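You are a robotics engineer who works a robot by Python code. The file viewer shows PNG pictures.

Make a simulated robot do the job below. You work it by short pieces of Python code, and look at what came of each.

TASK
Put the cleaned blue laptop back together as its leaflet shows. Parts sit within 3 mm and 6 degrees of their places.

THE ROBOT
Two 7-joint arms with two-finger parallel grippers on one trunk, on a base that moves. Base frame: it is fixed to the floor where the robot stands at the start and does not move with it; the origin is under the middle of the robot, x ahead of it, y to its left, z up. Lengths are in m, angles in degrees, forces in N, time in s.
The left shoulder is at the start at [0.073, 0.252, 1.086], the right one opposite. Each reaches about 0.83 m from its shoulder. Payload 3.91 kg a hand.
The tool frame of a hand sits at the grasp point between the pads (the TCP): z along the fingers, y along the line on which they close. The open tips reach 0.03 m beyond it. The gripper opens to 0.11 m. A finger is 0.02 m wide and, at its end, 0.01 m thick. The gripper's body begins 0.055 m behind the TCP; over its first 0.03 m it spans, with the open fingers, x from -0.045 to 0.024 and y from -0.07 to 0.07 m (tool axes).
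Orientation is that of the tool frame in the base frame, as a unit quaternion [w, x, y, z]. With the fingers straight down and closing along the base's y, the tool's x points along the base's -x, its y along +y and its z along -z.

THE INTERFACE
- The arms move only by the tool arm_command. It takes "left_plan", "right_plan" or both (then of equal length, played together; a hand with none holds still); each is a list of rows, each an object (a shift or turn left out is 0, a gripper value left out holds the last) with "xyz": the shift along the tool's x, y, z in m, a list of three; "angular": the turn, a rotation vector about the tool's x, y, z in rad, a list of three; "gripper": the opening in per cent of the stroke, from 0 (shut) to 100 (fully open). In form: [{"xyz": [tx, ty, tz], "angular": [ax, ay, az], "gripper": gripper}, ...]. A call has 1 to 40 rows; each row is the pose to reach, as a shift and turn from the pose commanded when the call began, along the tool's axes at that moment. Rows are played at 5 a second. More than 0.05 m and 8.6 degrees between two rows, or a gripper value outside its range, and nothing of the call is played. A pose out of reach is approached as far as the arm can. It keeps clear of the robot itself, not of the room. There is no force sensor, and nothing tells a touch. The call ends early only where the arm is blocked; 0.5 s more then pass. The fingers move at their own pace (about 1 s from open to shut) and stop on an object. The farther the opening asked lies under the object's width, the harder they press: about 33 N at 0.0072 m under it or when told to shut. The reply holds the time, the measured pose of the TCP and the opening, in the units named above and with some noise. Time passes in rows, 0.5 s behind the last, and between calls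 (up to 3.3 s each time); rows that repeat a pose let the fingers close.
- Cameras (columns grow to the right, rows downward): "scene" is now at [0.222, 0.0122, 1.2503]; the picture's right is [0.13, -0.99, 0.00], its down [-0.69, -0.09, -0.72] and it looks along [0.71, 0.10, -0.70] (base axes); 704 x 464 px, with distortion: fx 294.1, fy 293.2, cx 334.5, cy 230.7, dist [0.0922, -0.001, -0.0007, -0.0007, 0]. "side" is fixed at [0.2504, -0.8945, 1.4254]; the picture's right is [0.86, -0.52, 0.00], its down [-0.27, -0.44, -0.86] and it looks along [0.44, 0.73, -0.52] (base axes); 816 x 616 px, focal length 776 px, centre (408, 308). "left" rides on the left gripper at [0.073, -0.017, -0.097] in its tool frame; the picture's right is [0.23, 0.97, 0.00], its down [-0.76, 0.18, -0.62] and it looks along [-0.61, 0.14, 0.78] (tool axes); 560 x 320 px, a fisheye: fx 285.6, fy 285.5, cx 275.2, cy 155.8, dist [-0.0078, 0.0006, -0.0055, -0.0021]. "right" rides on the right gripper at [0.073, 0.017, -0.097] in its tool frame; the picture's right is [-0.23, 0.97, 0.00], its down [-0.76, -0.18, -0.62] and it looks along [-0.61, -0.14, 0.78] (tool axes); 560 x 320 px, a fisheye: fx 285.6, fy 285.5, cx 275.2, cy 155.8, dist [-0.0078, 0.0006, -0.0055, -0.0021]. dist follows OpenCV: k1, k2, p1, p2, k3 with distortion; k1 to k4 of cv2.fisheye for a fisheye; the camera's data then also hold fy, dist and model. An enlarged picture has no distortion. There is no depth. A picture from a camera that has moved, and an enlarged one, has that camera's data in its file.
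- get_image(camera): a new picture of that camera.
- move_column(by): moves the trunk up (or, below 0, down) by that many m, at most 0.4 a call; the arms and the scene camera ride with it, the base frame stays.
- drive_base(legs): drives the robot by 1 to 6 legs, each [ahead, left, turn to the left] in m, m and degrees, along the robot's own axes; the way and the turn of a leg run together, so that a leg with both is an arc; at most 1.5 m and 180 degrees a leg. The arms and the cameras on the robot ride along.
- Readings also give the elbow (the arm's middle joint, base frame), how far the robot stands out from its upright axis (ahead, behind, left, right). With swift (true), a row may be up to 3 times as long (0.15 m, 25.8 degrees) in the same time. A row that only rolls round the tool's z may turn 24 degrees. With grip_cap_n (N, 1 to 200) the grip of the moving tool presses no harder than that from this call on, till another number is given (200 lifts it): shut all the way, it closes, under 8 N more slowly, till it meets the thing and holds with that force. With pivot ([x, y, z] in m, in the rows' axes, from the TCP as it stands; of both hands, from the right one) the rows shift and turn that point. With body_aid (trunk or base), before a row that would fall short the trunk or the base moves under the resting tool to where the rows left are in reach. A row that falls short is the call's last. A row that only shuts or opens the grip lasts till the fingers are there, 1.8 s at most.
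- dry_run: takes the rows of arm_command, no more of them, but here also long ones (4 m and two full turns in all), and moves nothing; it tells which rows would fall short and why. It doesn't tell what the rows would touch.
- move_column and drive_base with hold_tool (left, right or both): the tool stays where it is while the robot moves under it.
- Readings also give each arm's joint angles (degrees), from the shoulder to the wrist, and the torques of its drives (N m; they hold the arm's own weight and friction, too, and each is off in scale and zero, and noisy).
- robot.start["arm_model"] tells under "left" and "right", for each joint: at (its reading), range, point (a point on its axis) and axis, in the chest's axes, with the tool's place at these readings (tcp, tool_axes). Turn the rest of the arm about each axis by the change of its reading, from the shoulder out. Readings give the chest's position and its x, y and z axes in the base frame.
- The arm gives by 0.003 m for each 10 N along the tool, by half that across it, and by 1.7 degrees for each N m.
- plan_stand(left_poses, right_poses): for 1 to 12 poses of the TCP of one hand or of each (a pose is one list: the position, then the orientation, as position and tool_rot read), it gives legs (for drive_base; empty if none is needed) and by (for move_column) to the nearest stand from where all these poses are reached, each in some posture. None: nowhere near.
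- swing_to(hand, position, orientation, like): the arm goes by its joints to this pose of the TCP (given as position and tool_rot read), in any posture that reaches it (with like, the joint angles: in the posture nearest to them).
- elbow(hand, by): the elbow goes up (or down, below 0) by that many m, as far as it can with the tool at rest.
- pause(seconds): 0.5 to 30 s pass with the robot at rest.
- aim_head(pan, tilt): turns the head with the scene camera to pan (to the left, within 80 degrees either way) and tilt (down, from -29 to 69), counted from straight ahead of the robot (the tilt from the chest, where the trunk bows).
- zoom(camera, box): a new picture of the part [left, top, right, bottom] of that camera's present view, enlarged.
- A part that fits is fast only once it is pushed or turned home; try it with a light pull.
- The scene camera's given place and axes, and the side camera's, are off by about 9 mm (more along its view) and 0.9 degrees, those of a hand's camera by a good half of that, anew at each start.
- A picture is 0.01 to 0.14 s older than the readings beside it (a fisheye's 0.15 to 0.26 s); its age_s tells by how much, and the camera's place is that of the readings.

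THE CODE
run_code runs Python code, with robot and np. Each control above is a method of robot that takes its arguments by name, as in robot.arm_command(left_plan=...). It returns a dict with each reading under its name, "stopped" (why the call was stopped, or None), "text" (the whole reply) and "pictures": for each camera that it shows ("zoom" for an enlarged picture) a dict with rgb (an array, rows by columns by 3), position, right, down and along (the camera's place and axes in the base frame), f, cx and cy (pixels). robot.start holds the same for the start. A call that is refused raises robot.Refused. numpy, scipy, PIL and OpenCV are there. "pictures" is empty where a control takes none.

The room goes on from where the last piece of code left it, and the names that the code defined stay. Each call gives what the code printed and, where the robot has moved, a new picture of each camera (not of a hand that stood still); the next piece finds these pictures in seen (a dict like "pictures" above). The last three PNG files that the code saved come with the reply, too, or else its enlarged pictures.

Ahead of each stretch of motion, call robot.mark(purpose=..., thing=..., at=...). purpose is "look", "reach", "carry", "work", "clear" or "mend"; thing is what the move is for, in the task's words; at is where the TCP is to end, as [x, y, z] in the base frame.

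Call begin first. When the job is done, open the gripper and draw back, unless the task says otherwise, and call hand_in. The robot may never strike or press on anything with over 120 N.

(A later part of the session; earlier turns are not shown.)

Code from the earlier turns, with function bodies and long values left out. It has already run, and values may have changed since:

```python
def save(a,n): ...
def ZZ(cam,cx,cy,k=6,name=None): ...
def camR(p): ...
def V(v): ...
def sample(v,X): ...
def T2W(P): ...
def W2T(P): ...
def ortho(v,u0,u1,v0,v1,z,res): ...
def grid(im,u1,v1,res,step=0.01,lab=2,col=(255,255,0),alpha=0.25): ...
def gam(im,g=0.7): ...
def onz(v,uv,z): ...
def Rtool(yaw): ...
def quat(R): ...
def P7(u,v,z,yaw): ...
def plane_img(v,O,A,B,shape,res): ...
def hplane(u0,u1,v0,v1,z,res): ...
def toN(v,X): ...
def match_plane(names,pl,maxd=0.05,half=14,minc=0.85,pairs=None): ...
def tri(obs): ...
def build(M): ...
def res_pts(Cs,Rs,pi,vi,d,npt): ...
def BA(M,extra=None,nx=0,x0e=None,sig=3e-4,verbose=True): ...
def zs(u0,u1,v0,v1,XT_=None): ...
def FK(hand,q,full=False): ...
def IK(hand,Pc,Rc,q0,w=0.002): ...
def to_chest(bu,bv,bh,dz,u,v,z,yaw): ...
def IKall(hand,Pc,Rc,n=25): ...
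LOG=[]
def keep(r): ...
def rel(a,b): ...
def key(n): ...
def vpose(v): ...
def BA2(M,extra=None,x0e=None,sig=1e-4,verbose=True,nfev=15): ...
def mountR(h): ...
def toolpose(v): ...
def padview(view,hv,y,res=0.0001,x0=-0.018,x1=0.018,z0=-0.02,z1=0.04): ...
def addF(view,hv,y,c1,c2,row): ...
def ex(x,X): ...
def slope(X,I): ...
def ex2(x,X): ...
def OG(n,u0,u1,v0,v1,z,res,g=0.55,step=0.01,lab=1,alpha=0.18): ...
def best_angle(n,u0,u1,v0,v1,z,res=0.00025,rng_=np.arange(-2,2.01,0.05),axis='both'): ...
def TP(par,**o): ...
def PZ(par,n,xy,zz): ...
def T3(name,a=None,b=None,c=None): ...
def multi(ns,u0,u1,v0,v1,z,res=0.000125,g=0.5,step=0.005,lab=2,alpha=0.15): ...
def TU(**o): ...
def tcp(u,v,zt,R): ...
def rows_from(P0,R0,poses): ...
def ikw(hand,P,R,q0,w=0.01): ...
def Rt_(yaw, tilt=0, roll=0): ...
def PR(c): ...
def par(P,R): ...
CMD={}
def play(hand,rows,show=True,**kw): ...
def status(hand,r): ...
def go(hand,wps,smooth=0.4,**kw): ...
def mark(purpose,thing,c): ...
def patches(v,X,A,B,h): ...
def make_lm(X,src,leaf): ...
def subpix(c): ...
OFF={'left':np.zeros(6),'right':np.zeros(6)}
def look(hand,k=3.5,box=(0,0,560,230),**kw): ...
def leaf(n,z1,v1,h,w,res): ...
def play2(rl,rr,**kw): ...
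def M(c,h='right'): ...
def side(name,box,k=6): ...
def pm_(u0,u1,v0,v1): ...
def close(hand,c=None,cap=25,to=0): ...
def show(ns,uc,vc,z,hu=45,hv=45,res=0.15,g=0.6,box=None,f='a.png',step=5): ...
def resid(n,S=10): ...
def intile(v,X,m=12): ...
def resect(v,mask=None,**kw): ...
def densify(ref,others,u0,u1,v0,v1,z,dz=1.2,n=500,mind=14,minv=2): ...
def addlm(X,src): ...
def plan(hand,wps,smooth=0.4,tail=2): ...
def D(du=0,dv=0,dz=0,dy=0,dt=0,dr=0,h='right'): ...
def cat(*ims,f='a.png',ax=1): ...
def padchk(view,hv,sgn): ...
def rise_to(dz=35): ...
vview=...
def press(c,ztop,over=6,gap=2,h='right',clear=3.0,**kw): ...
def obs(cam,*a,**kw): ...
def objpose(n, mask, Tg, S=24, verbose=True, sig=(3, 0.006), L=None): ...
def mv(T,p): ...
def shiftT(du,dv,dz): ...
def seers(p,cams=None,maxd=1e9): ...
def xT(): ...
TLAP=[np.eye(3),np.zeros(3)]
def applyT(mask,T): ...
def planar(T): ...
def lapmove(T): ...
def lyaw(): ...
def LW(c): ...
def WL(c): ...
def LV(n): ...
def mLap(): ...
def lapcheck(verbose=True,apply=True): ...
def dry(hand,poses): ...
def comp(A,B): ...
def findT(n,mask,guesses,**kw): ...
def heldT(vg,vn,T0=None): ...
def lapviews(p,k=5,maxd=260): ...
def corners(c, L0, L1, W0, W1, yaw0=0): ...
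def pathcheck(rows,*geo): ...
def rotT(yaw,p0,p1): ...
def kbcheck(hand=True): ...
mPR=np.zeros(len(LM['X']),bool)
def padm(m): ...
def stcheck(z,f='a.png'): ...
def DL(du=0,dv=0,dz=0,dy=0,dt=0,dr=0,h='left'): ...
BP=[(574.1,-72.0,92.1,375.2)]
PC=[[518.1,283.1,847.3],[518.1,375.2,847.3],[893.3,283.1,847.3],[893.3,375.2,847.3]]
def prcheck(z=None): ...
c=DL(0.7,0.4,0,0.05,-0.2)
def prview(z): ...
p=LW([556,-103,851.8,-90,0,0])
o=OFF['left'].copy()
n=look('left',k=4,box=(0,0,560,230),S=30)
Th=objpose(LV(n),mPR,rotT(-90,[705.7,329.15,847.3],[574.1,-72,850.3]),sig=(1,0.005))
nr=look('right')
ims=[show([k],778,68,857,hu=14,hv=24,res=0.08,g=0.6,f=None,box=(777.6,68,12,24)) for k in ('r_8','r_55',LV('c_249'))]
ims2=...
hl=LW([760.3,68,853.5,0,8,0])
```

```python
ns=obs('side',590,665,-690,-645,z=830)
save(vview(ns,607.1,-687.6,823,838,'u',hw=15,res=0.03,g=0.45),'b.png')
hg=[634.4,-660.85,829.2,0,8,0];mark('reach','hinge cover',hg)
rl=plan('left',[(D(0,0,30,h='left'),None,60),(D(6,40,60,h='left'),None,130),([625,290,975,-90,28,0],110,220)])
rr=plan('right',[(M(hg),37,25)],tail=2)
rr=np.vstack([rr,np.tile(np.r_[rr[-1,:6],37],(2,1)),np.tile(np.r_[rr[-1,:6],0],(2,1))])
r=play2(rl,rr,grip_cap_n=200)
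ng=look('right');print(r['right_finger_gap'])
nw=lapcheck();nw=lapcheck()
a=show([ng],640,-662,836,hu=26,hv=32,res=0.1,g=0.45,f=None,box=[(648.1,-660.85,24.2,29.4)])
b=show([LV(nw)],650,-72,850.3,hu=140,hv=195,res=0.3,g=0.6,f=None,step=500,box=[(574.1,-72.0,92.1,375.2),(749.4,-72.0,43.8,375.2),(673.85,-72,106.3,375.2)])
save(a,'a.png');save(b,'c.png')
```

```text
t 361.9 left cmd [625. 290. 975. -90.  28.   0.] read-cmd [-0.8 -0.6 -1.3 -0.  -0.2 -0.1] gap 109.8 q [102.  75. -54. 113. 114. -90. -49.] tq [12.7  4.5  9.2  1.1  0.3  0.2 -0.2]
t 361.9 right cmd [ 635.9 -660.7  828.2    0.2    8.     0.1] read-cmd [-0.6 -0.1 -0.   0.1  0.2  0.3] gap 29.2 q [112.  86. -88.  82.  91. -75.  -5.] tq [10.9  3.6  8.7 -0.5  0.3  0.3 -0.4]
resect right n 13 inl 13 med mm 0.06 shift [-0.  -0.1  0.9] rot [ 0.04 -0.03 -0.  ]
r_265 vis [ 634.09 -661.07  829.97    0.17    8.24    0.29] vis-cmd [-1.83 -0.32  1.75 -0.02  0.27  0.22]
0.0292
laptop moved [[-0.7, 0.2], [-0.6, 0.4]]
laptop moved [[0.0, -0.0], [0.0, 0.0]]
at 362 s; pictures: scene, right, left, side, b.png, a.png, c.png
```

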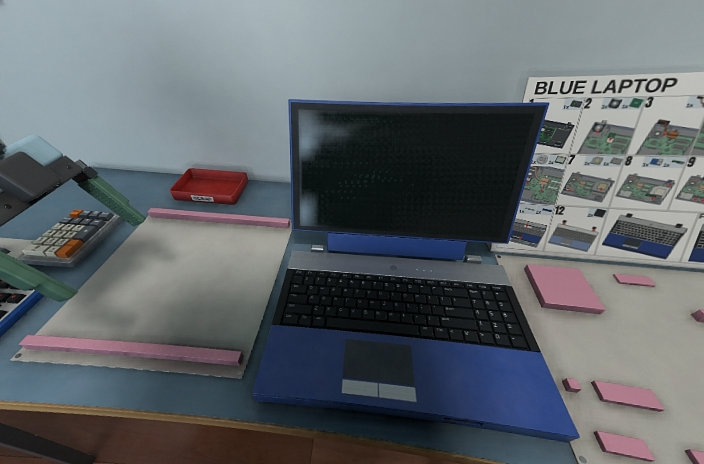

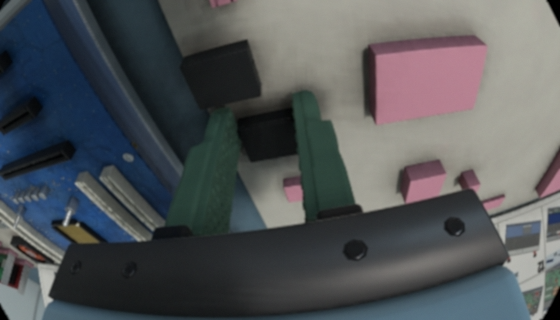

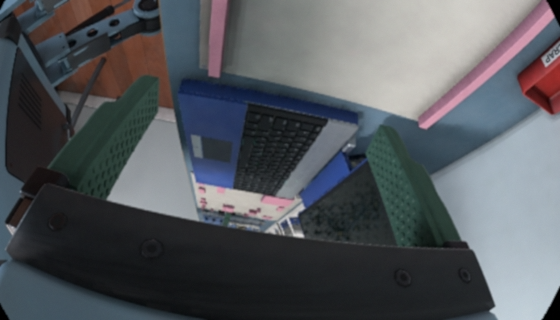

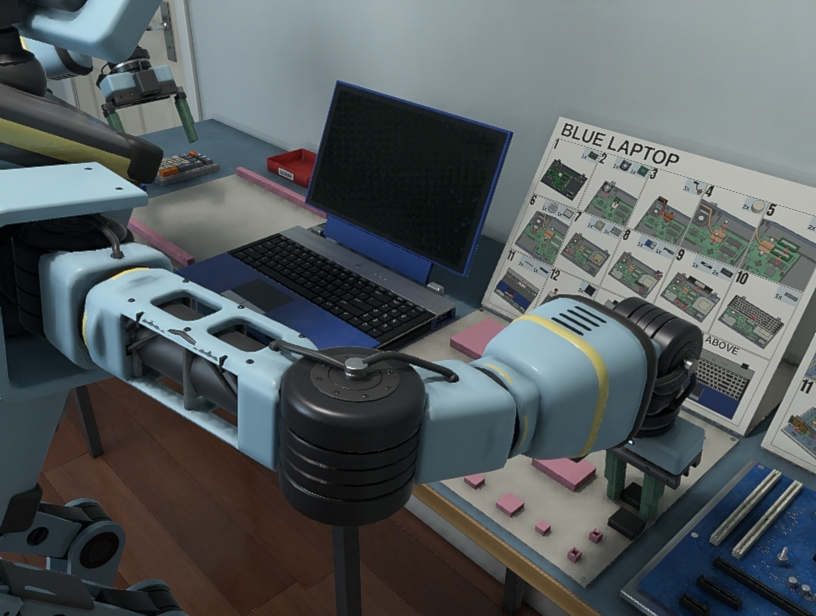

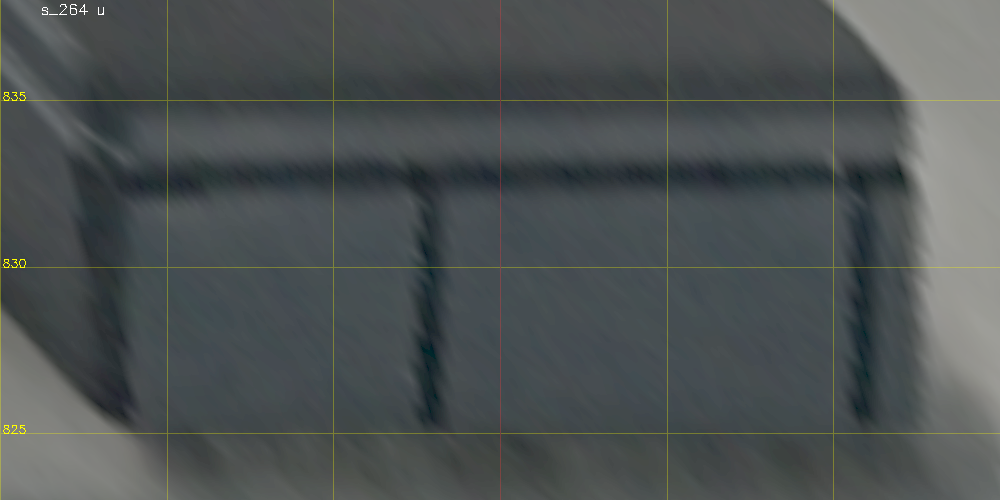

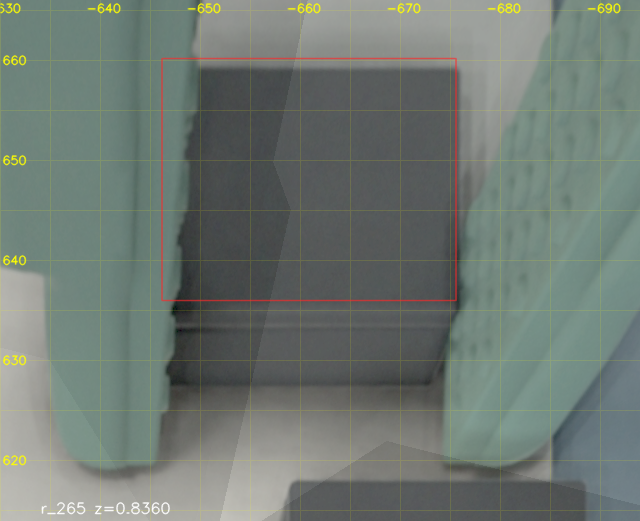

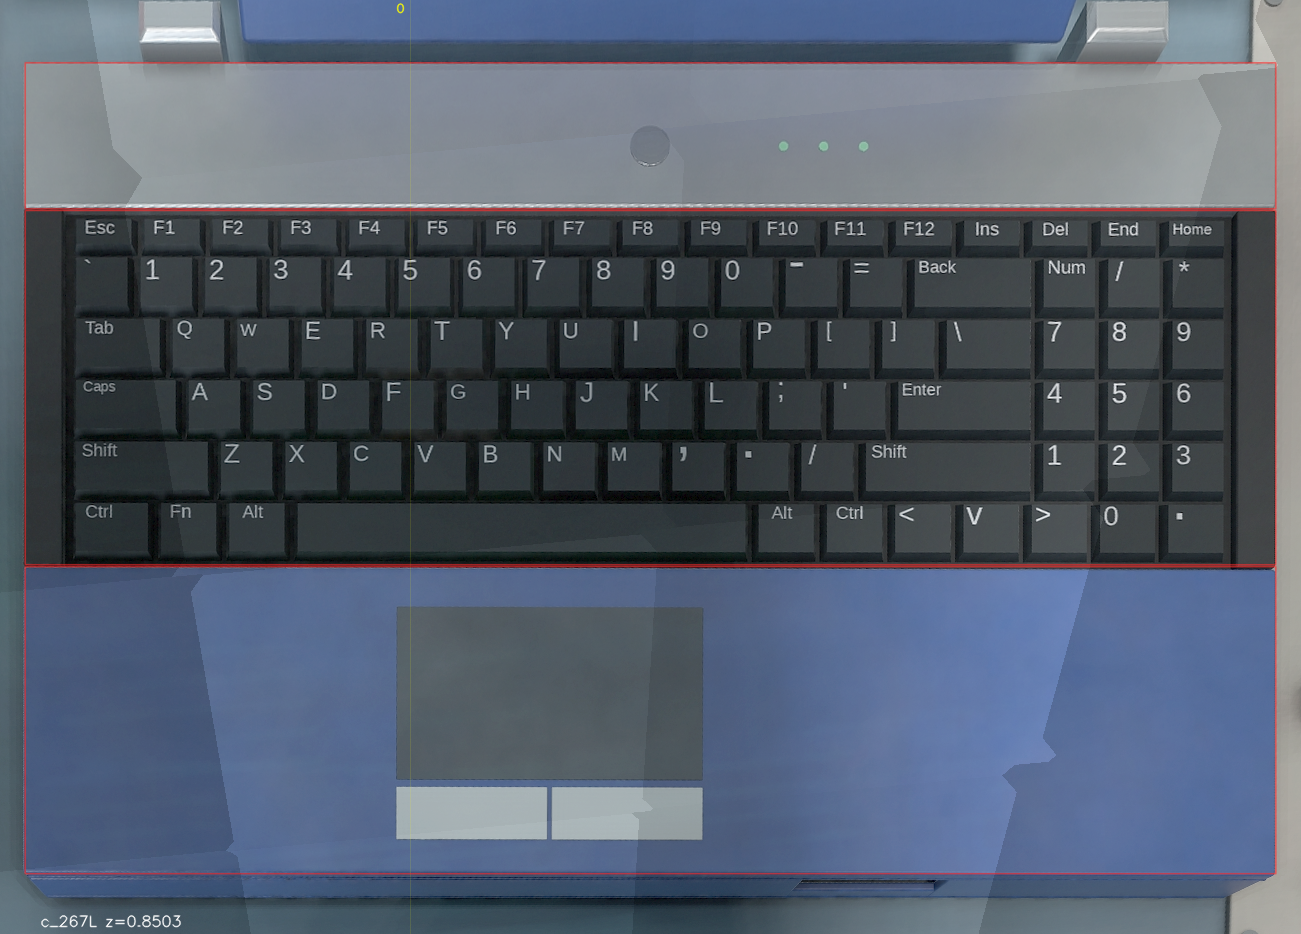

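```python
hL=np.array([760.3,67.9,855.4,0.17,8.24,0.29]);mark('carry','hinge cover',LW(hL))
OFF['right']=np.array([-1.2,0.8,0.9,0.1,0.2,0.1])
kw=[(D(0,0,30),None,70),(M([642,-620,890,0,8,0]),None,140),(M(LW(hL+[-40,-60,42,0,0,0])),None,220),(M(LW(hL+[-17,-3,29,0,0,0])),None,110),(M(LW(hL+[-1,0,17,0,0,0])),None,45),(M(LW(hL+[0,0,11.5,0,0,0])),None,25)]
dry('right',[k[0] for k in kw]+[M(LW(hL+[0,0,-8,0,0,0]))])
r=go('right',kw)
def hcheck(vc,hL,z=None):
    n=look('right',k=4);tl=WL(V(n)['tip']);print('tip L',tl.round(2),'err',(tl-hL).round(2),LOG[-1]['right_finger_gap'])
    nw=obs('scene',640,800,-260,115,z=855)
    z=tl[2]+5.7 if z is None else z
    a=[show([LV(k)],772,vc,z,hu=24,hv=26,res=0.09,g=0.5,f=None,box=[(773.6,vc,24.2,29.4)]) for k in (n,nw)]
    cat(*a);return n,nw,tl
n,nw,tl=hcheck(68,hL)
save(gam(ZZ('left',352,160,8)['rgb'],0.6),'b.png')
```

```text
every row is in reach
t 368.1 right cmd [758.5  59.1 866.    1.5   8.    0.2] read-cmd [-1.1  1.1 -0.1  0.1  0.   0.1] gap 29.2 q [121.  -6. -92.  62.  84. -86.  67.] tq [24.   1.   7.1 -0.5  0.   0.1 -0.3]
resect right n 35 inl 31 med mm 0.12 shift [-0.1  0.4  0. ] rot [ 0.24 -0.06 -0.14]
r_268 vis [757.19  60.06 867.15   1.38   7.96   0.11] vis-cmd [-1.31  0.98  1.15 -0.13 -0.08 -0.08]
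tip L [760.2   68.08 867.15  -0.06   7.96   0.11] err [-0.1   0.18 11.75 -0.23 -0.28 -0.18] 0.0292
resect scene n 143 inl 123 med mm 0.06 shift [-0.1  0.2 -0.1] rot [-0.01 -0.02 -0.02]
at 368 s; pictures: scene, right, side, a.png, b.png
```

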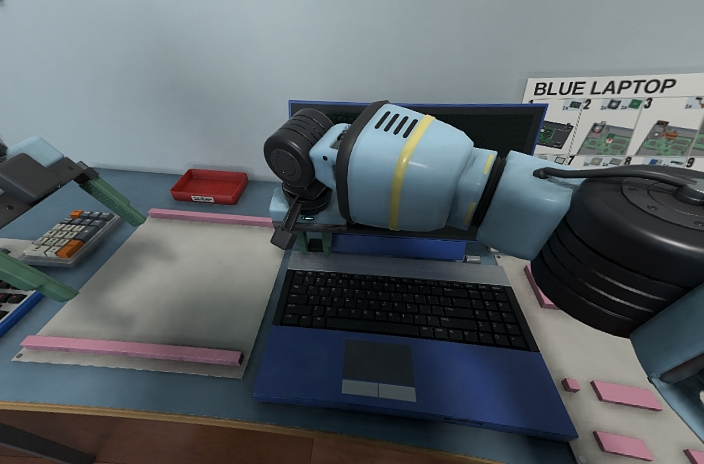

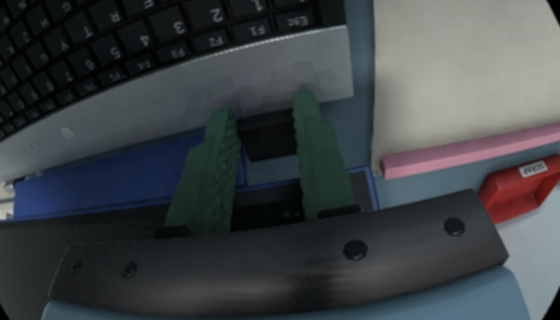

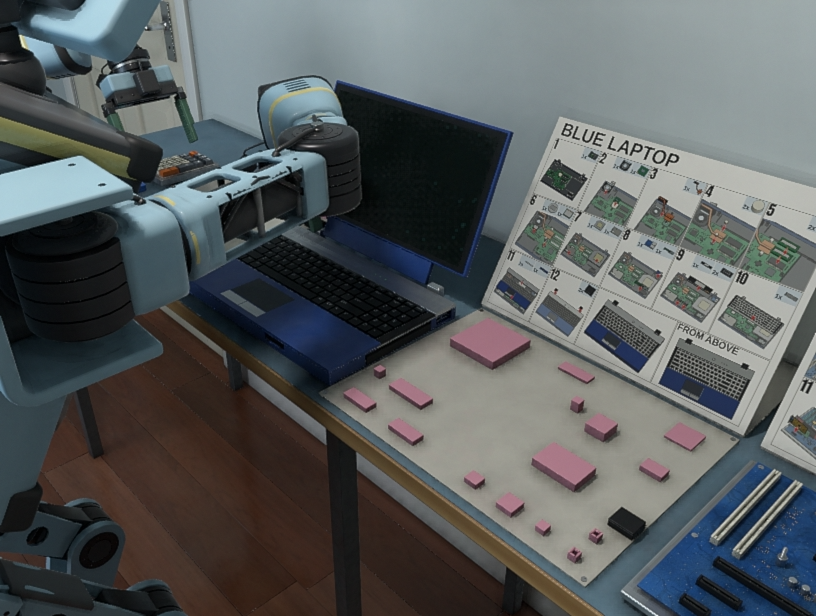

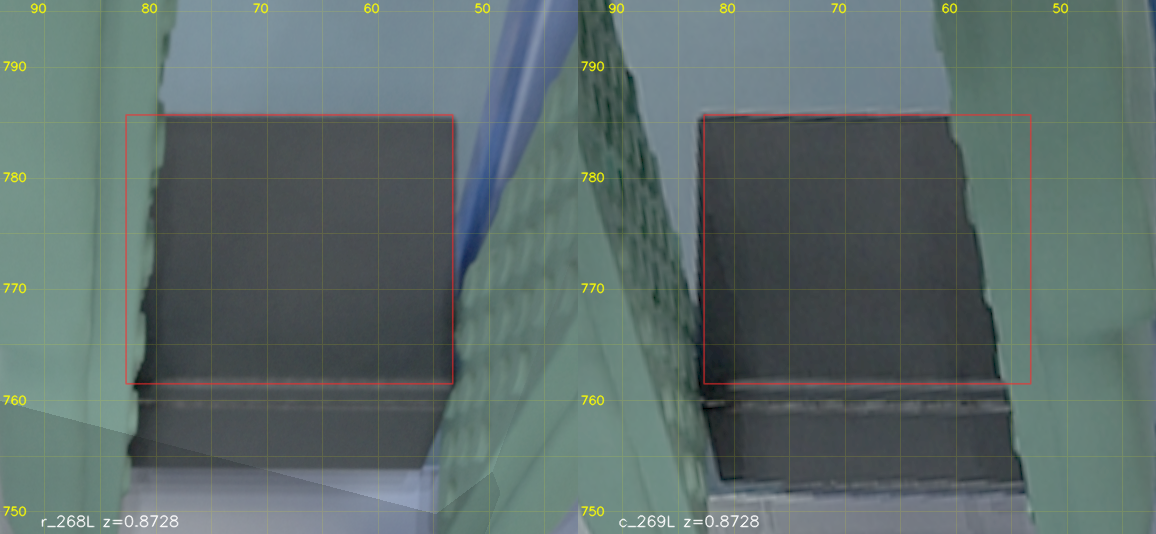

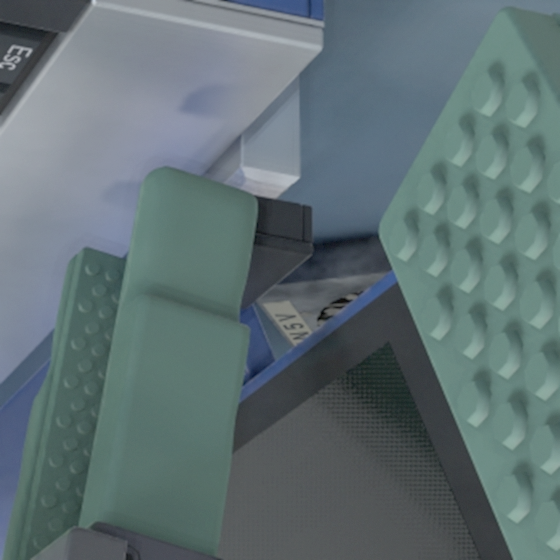

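```python
import inspect
print(CMD, OFF, hL, TLAP)
hcheck(68,hL)
```

```text
{'left': array([625., 290., 975., -90.,  28.,   0.]), 'right': array([758.496 ,  59.0842, 866.    ,   1.5166,   8.04  ,   0.19  ])} {'left': array([-0.3, -0.3,  0.3,  0. ,  0.2,  0.1]), 'right': array([-1.308 ,  0.9758,  1.1479, -0.1327, -0.0763, -0.0816])} [760.3   67.9  855.4    0.17   8.24   0.29] [array([[ 0.9997, -0.0252,  0.    ],
       [ 0.0252,  0.9997,  0.    ],
       [ 0.    ,  0.    ,  1.    ]]), array([ 0.0049, -0.0268, -0.    ])]
resect right n 35 inl 31 med mm 0.12 shift [-0.1  0.4  0. ] rot [ 0.24 -0.06 -0.14]
r_270 vis [757.19  60.06 867.15   1.38   7.96   0.11] vis-cmd [-1.31  0.98  1.15 -0.13 -0.08 -0.08]
tip L [760.2   68.08 867.15  -0.06   7.96   0.11] err [-0.1   0.18 11.75 -0.23 -0.28 -0.18] 0.0292
resect scene n 142 inl 123 med mm 0.06 shift [-0.1  0.2 -0.1] rot [-0.01 -0.02 -0.02]
at 368 s; pictures: a.png
```

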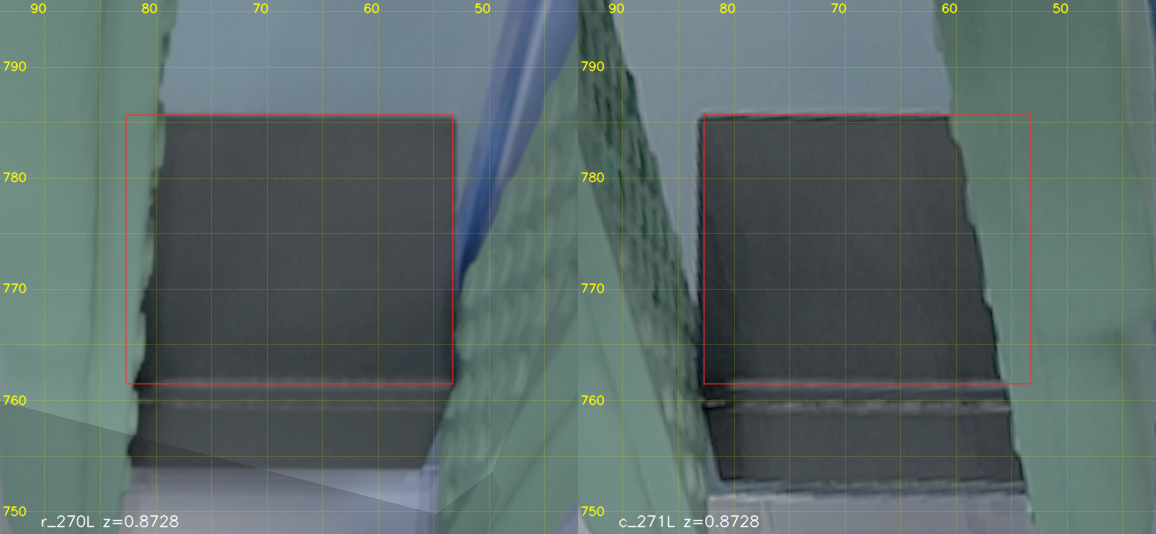

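```python
c=DL(0.1,-0.15,-10.3,0.1,0.1,0.1,h='right')
mark('carry','left hinge cover',c)
go('right',[(c,None,25)],tail=1)
OFF0=OFF['right'].copy()
hcheck(68,hL)
```

```text
t 369.6 right cmd [758.6  58.9 855.7   1.6   8.1   0.3] read-cmd [ 0.3  0.9 -0.7 -0.1 -0.1  0.1] gap 29.2 q [120.  -6. -92.  62.  83. -85.  66.] tq [23.6  0.7  7.2 -0.2  0.2  0.1 -0.3]
resect right n 38 inl 34 med mm 0.09 shift [ 0.1  0.3 -0. ] rot [ 0.1  -0.03 -0.13]
r_272 vis [758.03  60.14 857.5    1.52   8.05   0.33] vis-cmd [-0.57  1.2   1.8  -0.09 -0.09  0.04]
tip L [761.04  68.13 857.5    0.08   8.05   0.33] err [ 0.74  0.23  2.1  -0.09 -0.19  0.04] 0.0292
resect scene n 144 inl 124 med mm 0.06 shift [-0.2  0.2 -0.1] rot [-0.01 -0.03 -0.01]
at 370 s; pictures: scene, right, side, a.png
```

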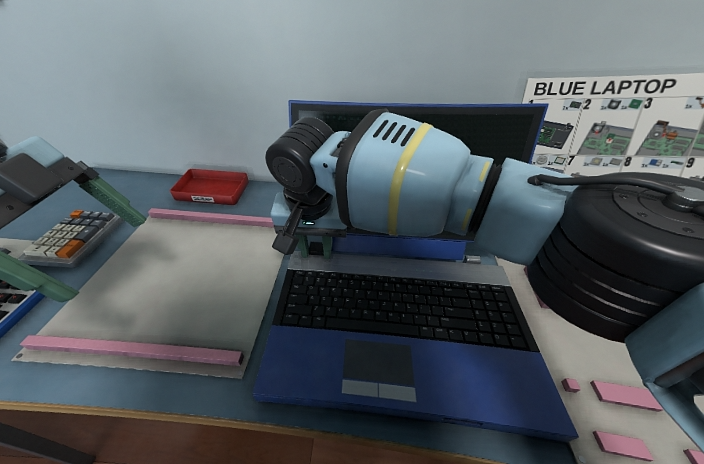

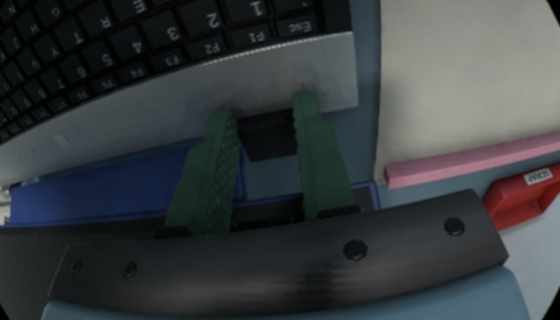

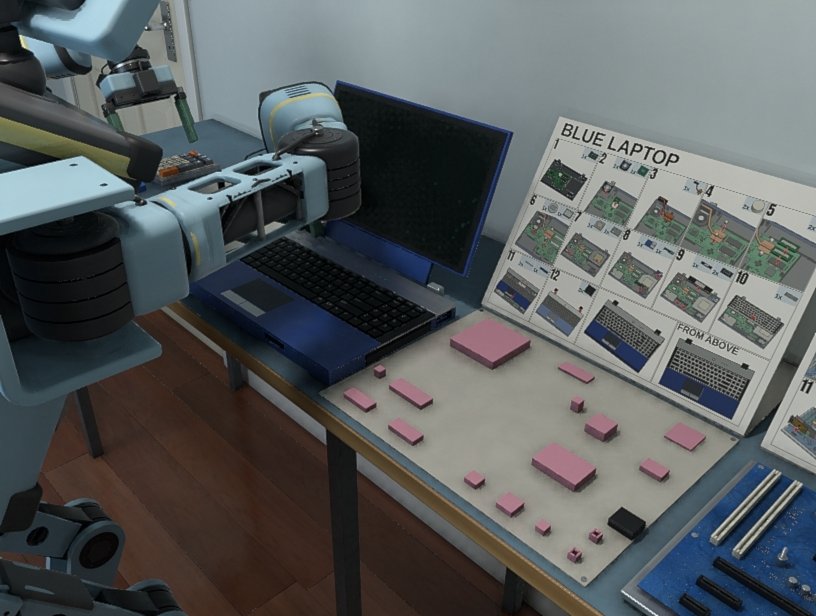

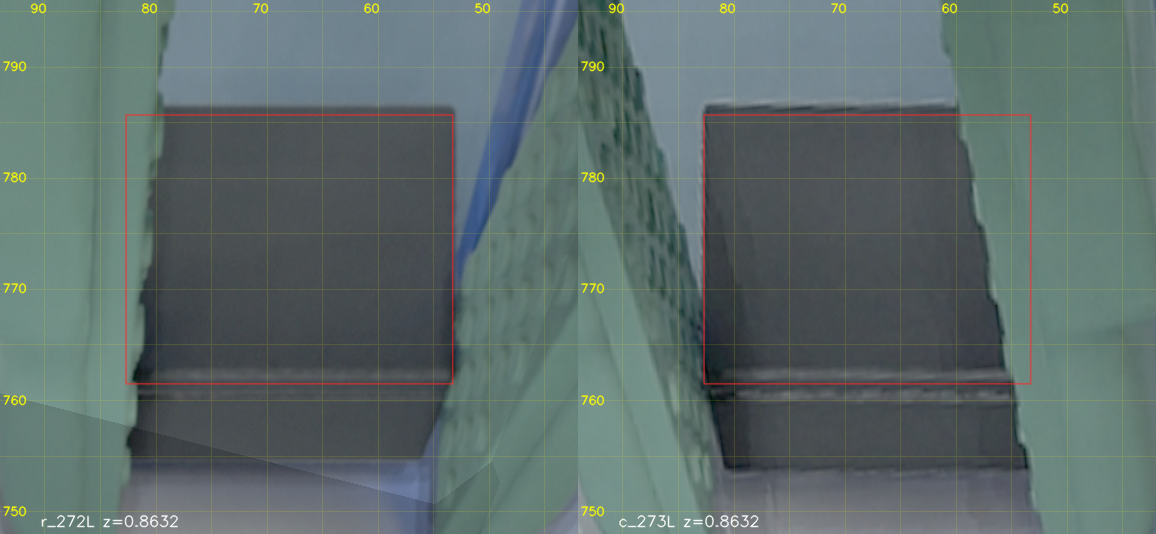

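```python
c=DL(-0.3,-0.1,-5.0,h='right')
mark('work','left hinge cover',c)
go('right',[(c,None,15)],tail=1)
hcheck(68,hL)
```

```text
t 370.9 right cmd [758.3  58.8 850.7   1.6   8.1   0.3] read-cmd [ 1.7 -0.3  3.9  0.   0.5 -0. ] gap 29.2 q [120.  -6. -92.  63.  82. -84.  67.] tq [18.3  1.4  4.5  0.3  0.8 -0.5 -0.3]
resect right n 40 inl 36 med mm 0.08 shift [1.2 2.1 0.7] rot [ 0.11 -0.04 -0.07]
r_274 vis [757.95  60.18 855.75   1.52   8.52   0.12] vis-cmd [-0.35  1.35  5.05 -0.09  0.38 -0.17]
tip L [760.96  68.18 855.75   0.08   8.52   0.12] err [ 0.66  0.28  0.35 -0.09  0.28 -0.17] 0.0292
resect scene n 143 inl 121 med mm 0.06 shift [-0.   0.1  0.1] rot [ 0.   -0.   -0.01]
at 371 s; pictures: scene, side, a.png
```

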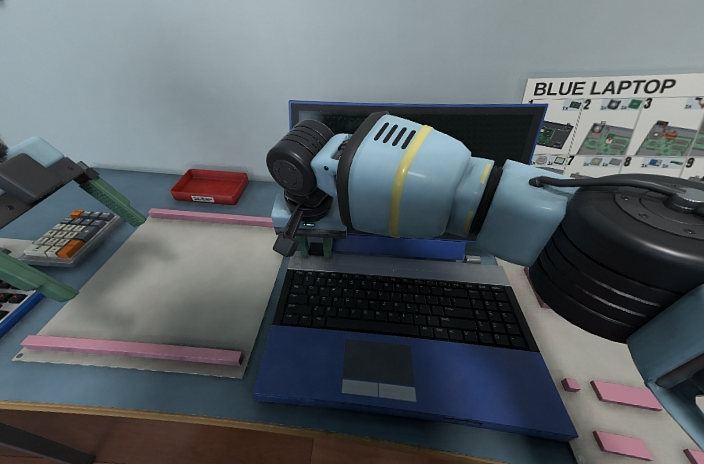

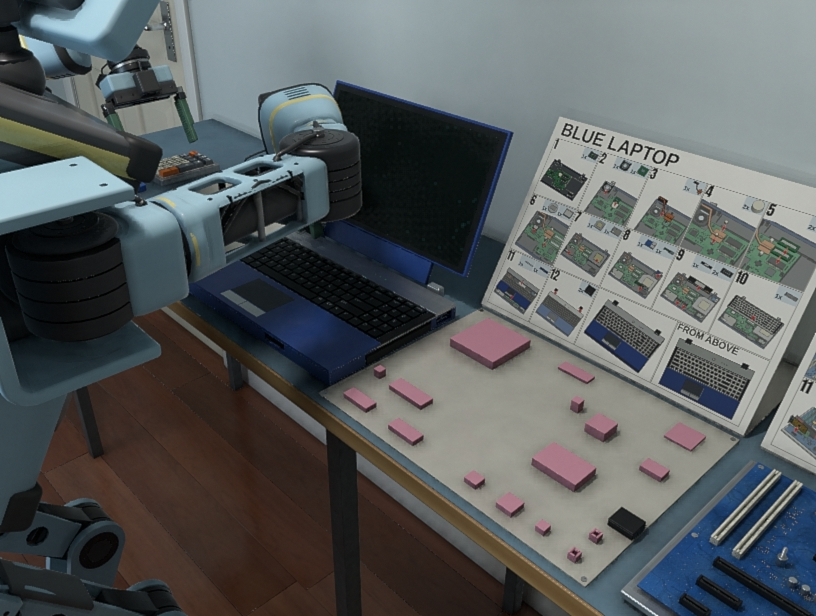

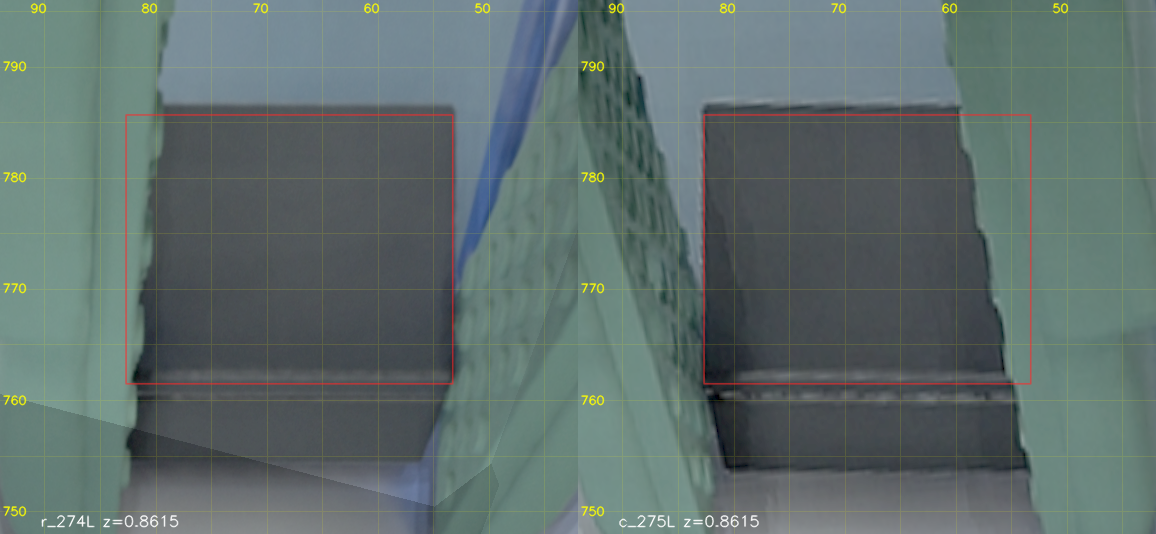

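```python
c=DL(0,0,-3.2,h='right')
go('right',[(c,None,15)],tail=1)
hcheck(68,hL)
```

```text
t 372.2 right cmd [758.3  58.8 847.5   1.6   8.1   0.3] read-cmd [ 0.7  1.1  5.1 -0.1  0.6 -0. ] gap 29.2 q [120.  -6. -92.  63.  82. -84.  67.] tq [15.4  0.2  3.1  0.5  1.4 -0.8 -0.4]
resect right n 40 inl 36 med mm 0.08 shift [-0.9  0.4 -0. ] rot [ 0.12 -0.03 -0.16]
r_276 vis [758.46  60.46 854.67   1.45   8.7    0.1 ] vis-cmd [ 0.16  1.63  7.17 -0.16  0.56 -0.19]
tip L [761.48  68.45 854.67   0.01   8.7    0.1 ] err [ 1.18  0.55 -0.73 -0.16  0.46 -0.19] 0.0292
resect scene n 142 inl 121 med mm 0.06 shift [-0.1  0.2 -0.1] rot [-0.   -0.02 -0.02]
at 372 s; pictures: scene, side, a.png
```

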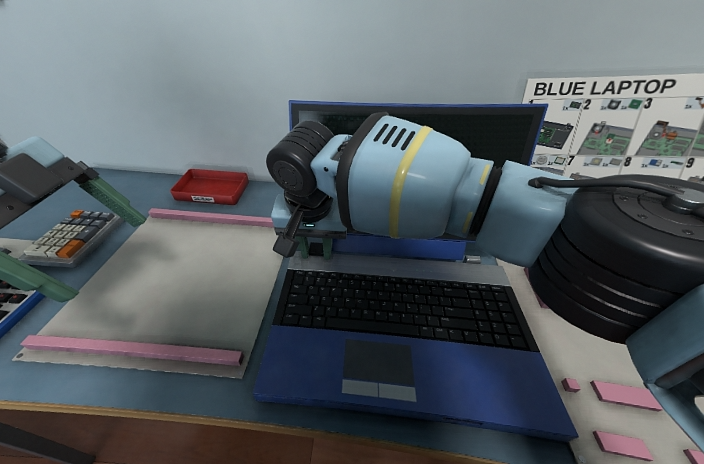

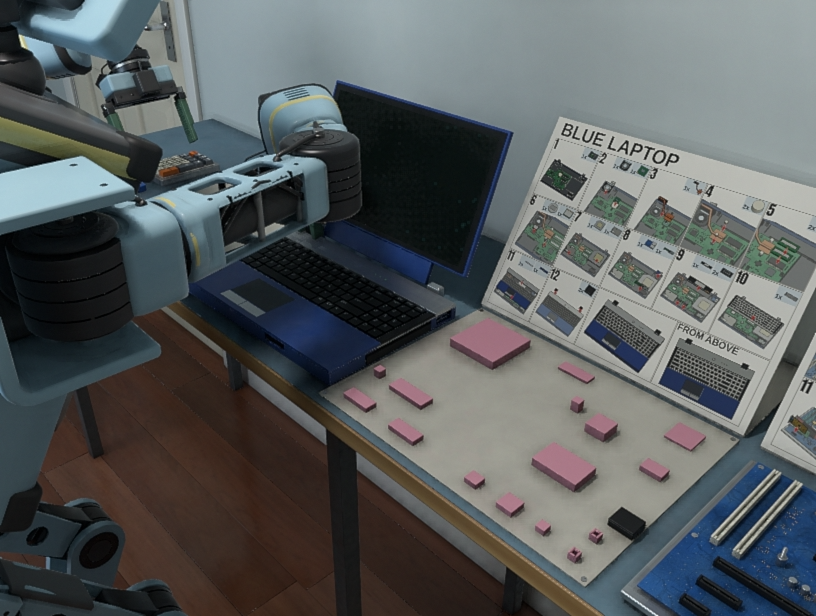

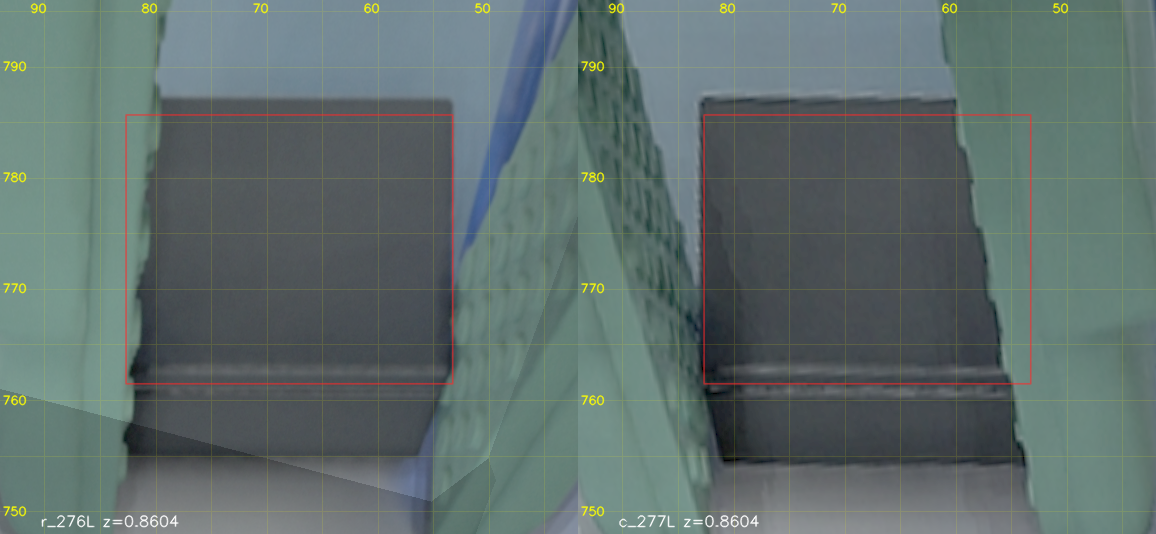

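```python
c=DL(0.4,0.1,7.9,h='right')
go('right',[(c,None,20)],tail=1)
hcheck(68,hL)
```

```text
t 373.9 right cmd [758.7  58.9 855.4   1.6   8.1   0.3] read-cmd [0.7 0.1 0.5 0.  0.  0. ] gap 29.2 q [120.  -6. -92.  62.  83. -85.  67.] tq [23.3  0.5  7.1 -0.1  0.4 -0.3 -0.4]
resect right n 39 inl 35 med mm 0.08 shift [ 1.2  1.5 -0.3] rot [ 0.04 -0.01 -0.08]
r_278 vis [758.04  60.14 856.8    1.54   8.06   0.18] vis-cmd [-0.66  1.2   1.4  -0.08 -0.08 -0.11]
tip L [761.05  68.13 856.8    0.09   8.06   0.18] err [ 0.75  0.23  1.4  -0.08 -0.18 -0.11] 0.0292
resect scene n 143 inl 123 med mm 0.06 shift [-0.2  0.2 -0. ] rot [-0.   -0.03 -0.02]
at 374 s; pictures: scene, right, side, a.png
```

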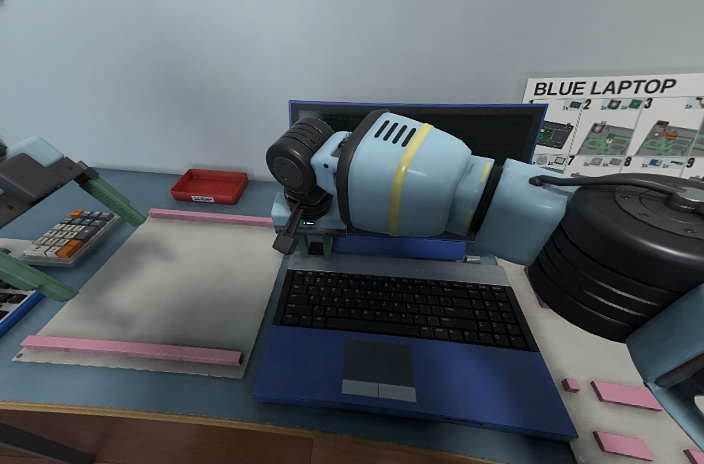

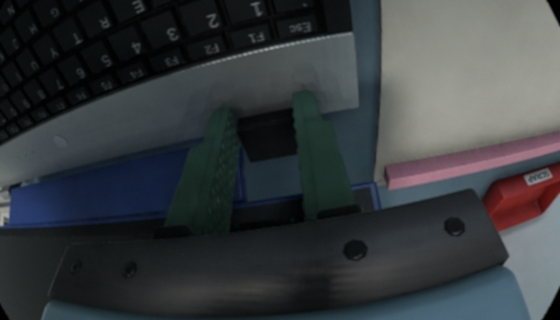

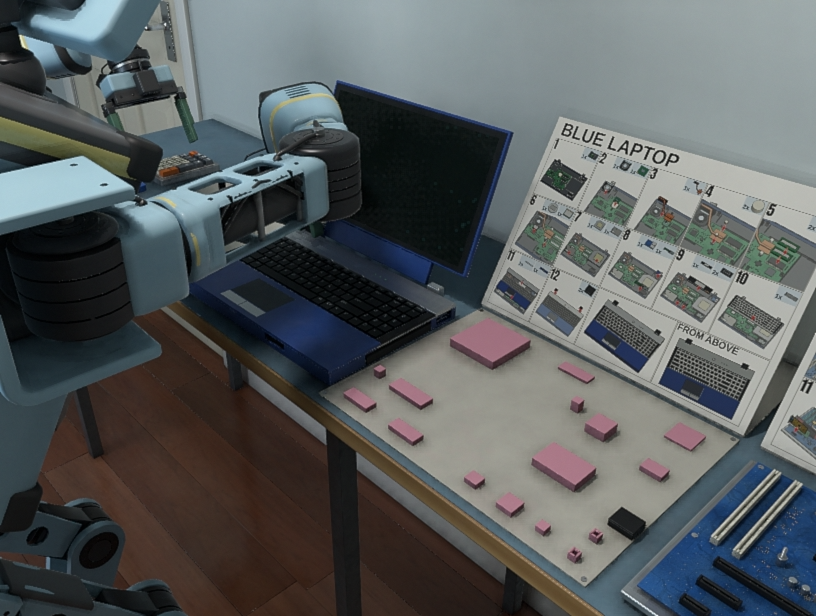

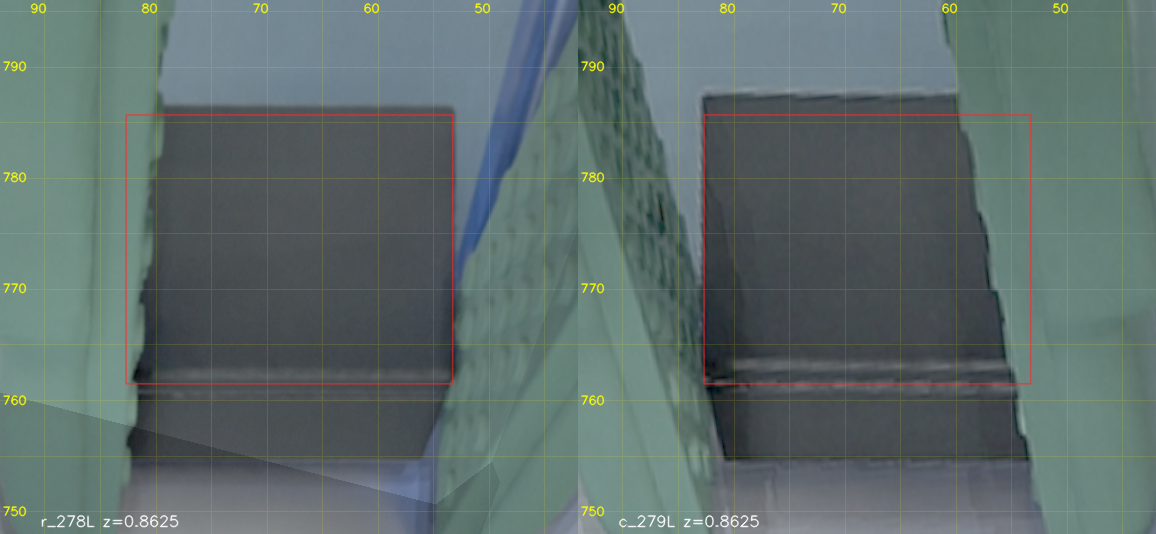

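```python
ims=[show([LV(k)],768,68,861,hu=22,hv=24,res=0.12,g=0.5,f=None,box=[(773.6,68,24.2,29.4)]) for k in ('c_273','c_275','c_277','c_279')]
cat(*ims)
import PIL.Image as PI, shutil
shutil.copy('a.png','a1.png')
ims=[show([LV(k)],768,68,861,hu=22,hv=24,res=0.12,g=0.5,f=None,box=[(773.6,68,24.2,29.4)]) for k in ('r_272','r_274','r_276','r_278')]
cat(*ims)
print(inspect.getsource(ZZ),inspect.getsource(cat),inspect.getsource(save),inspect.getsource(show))
```

```text
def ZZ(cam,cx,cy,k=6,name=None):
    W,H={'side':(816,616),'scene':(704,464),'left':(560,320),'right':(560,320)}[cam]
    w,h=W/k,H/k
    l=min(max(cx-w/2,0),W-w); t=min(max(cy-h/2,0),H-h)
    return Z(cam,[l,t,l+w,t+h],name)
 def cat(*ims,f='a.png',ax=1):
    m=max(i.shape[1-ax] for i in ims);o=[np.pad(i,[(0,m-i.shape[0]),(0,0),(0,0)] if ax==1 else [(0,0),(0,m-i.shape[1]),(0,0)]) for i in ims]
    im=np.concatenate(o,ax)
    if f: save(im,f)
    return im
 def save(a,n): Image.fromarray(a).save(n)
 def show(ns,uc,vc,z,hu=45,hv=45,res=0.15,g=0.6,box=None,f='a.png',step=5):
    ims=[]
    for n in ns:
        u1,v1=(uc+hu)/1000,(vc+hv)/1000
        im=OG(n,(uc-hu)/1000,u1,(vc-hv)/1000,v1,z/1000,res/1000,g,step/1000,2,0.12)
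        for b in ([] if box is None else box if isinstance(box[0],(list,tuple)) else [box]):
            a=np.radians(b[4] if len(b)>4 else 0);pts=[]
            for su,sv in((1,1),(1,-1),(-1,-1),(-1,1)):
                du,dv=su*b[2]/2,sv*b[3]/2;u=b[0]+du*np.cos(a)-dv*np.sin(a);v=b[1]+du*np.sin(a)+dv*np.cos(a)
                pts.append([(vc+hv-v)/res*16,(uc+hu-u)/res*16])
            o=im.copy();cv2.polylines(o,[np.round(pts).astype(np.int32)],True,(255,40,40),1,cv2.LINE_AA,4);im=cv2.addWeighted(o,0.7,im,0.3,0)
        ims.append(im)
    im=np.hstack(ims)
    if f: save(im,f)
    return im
at 374 s; pictures: a1.png, a.png
```

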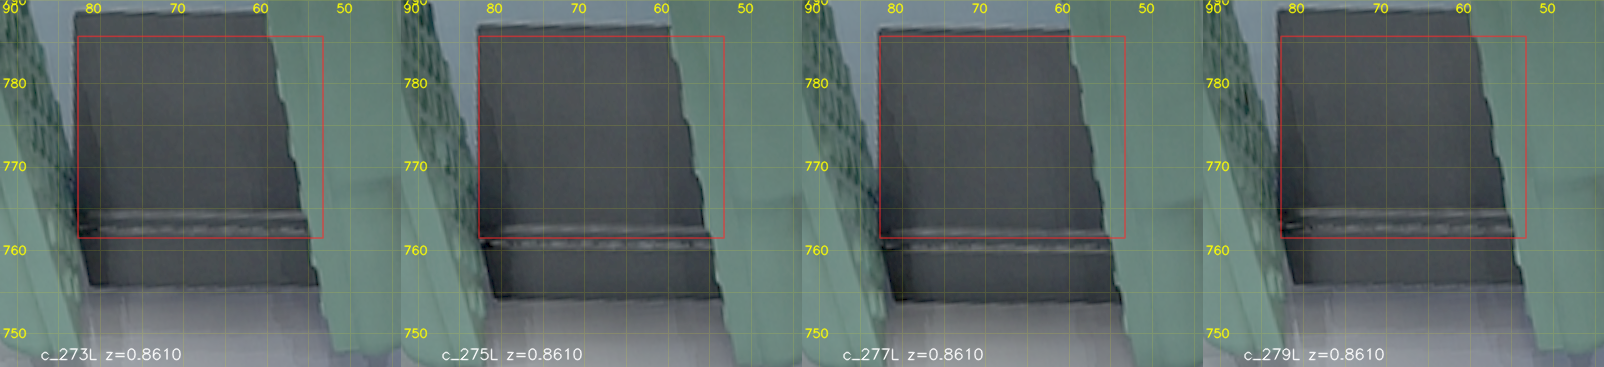

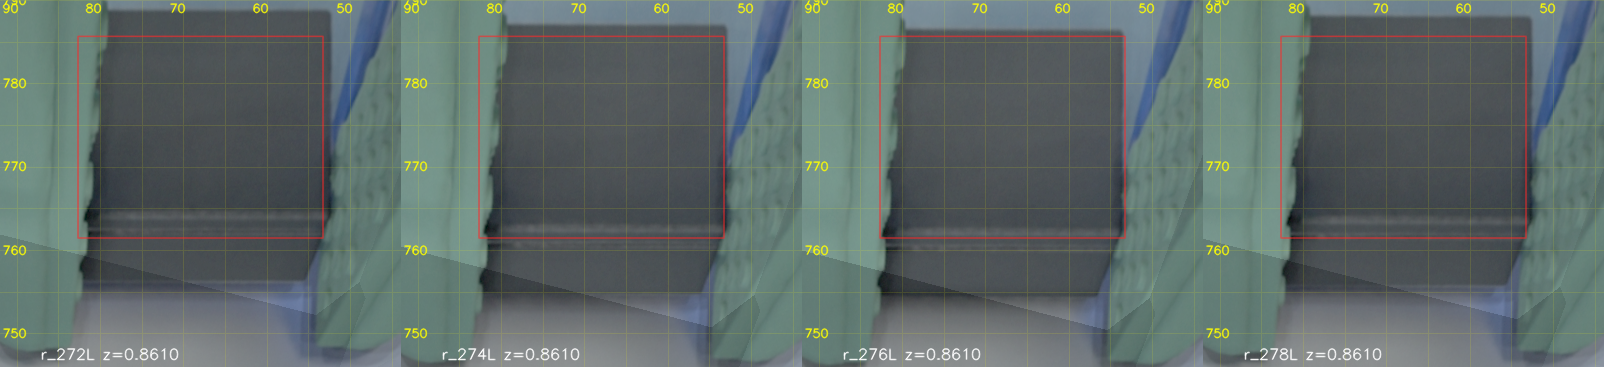

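```python
a=ZZ('side',545,295,6)['rgb'];save(a,'a1.png')
a=ZZ('side',740,305,6)['rgb'];save(a,'a2.png')
a=ZZ('side',660,355,5)['rgb'];save(a,'a3.png')
```

```text
at 374 s; pictures: a1.png, a2.png, a3.png
```

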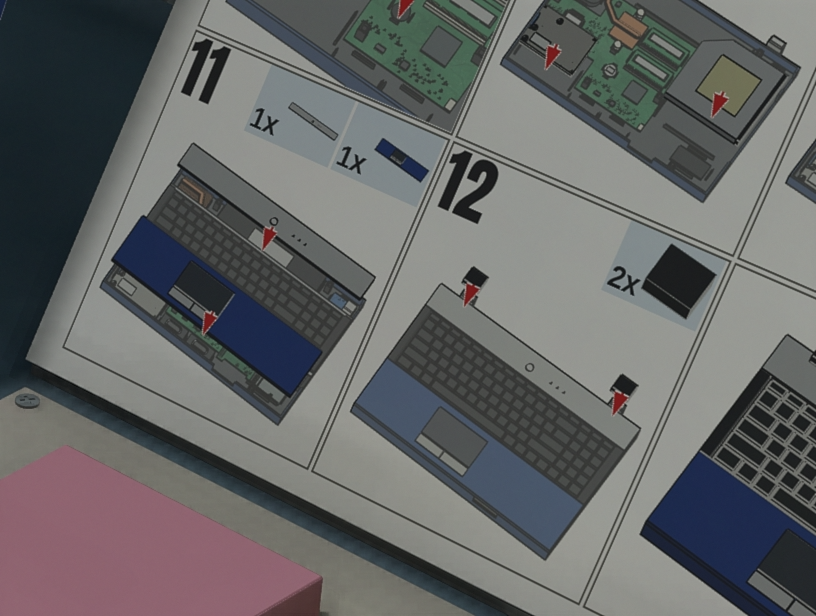

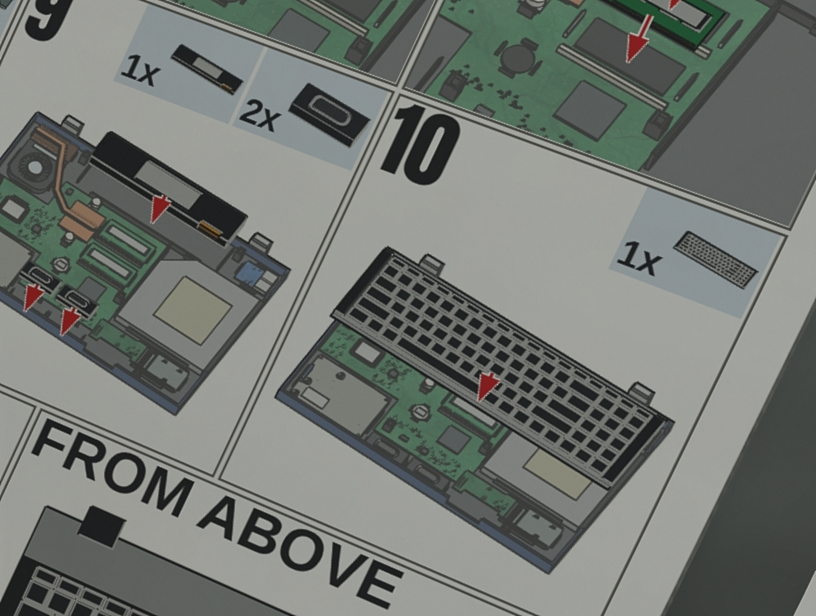

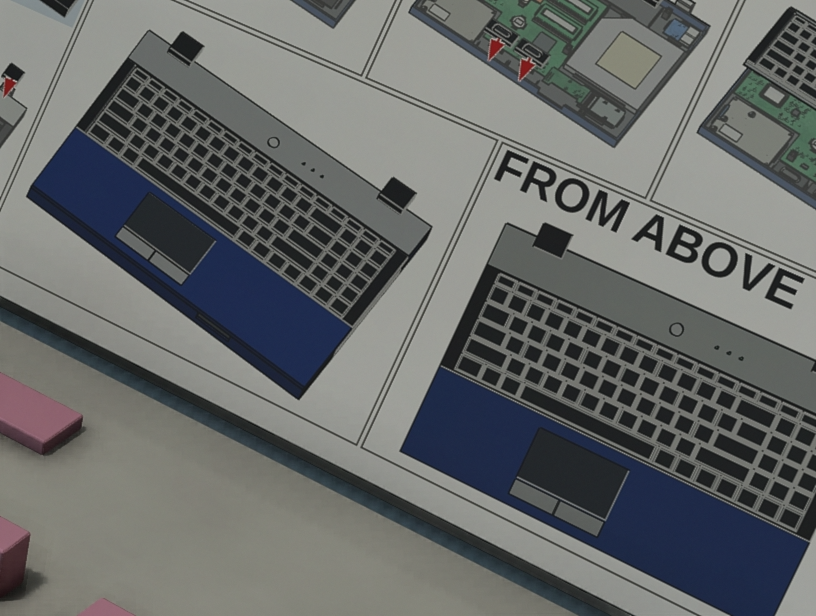

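```python
for r in LOG[-7:]:
    print(round(r['time'],1) if 'time' in r else None, np.round(r['right_joint_torques'],2) if 'right_joint_torques' in r else [k for k in r.keys()])
    if 'right_joint_torques' not in r: break
c1=DL(0.6,0.3,8.0,h='right');c2=DL(0.9,0.35,-2.9,h='right')
mark('mend','left hinge cover',c2)
go('right',[(c1,None,30),(c2,None,20)],tail=1)
hcheck(68,hL)
```

```text
None ['stopped', 'text', 'time_s', 'left_position', 'left_tool_rot', 'left_finger_gap', 'left_joint angles', 'left_joint torques', 'left_elbow', 'right_position', 'right_tool_rot', 'right_finger_gap', 'right_joint angles', 'right_joint torques', 'right_elbow', "left joints allow a turn about the tool's z of", 'trunk travel left (down, up)', 'robot x, y, heading', 'stands out', 'chest position', 'chest axes', 'head pan, tilt', 'pictures']
t 375.8 right cmd [759.6  59.3 852.5   1.6   8.1   0.3] read-cmd [-0.3  0.   1.9 -0.1  0.   0. ] gap 29.2 q [119.  -6. -92.  62.  82. -85.  66.] tq [21.2  1.1  6.  -0.3  0.3  0.1 -0.4]
resect right n 38 inl 34 med mm 0.09 shift [-0.2  1.2  0.5] rot [0.03 0.   0.01]
r_280 vis [758.37  60.05 855.98   1.44   8.22   0.26] vis-cmd [-1.22  0.73  3.48 -0.18  0.08 -0.03]
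tip L [761.38  68.04 855.98  -0.01   8.22   0.26] err [ 1.08  0.14  0.58 -0.18 -0.02 -0.03] 0.0292
resect scene n 144 inl 122 med mm 0.06 shift [ 0.   0.3 -0. ] rot [-0.01 -0.01 -0.02]
at 376 s; pictures: scene, side, a.png
```

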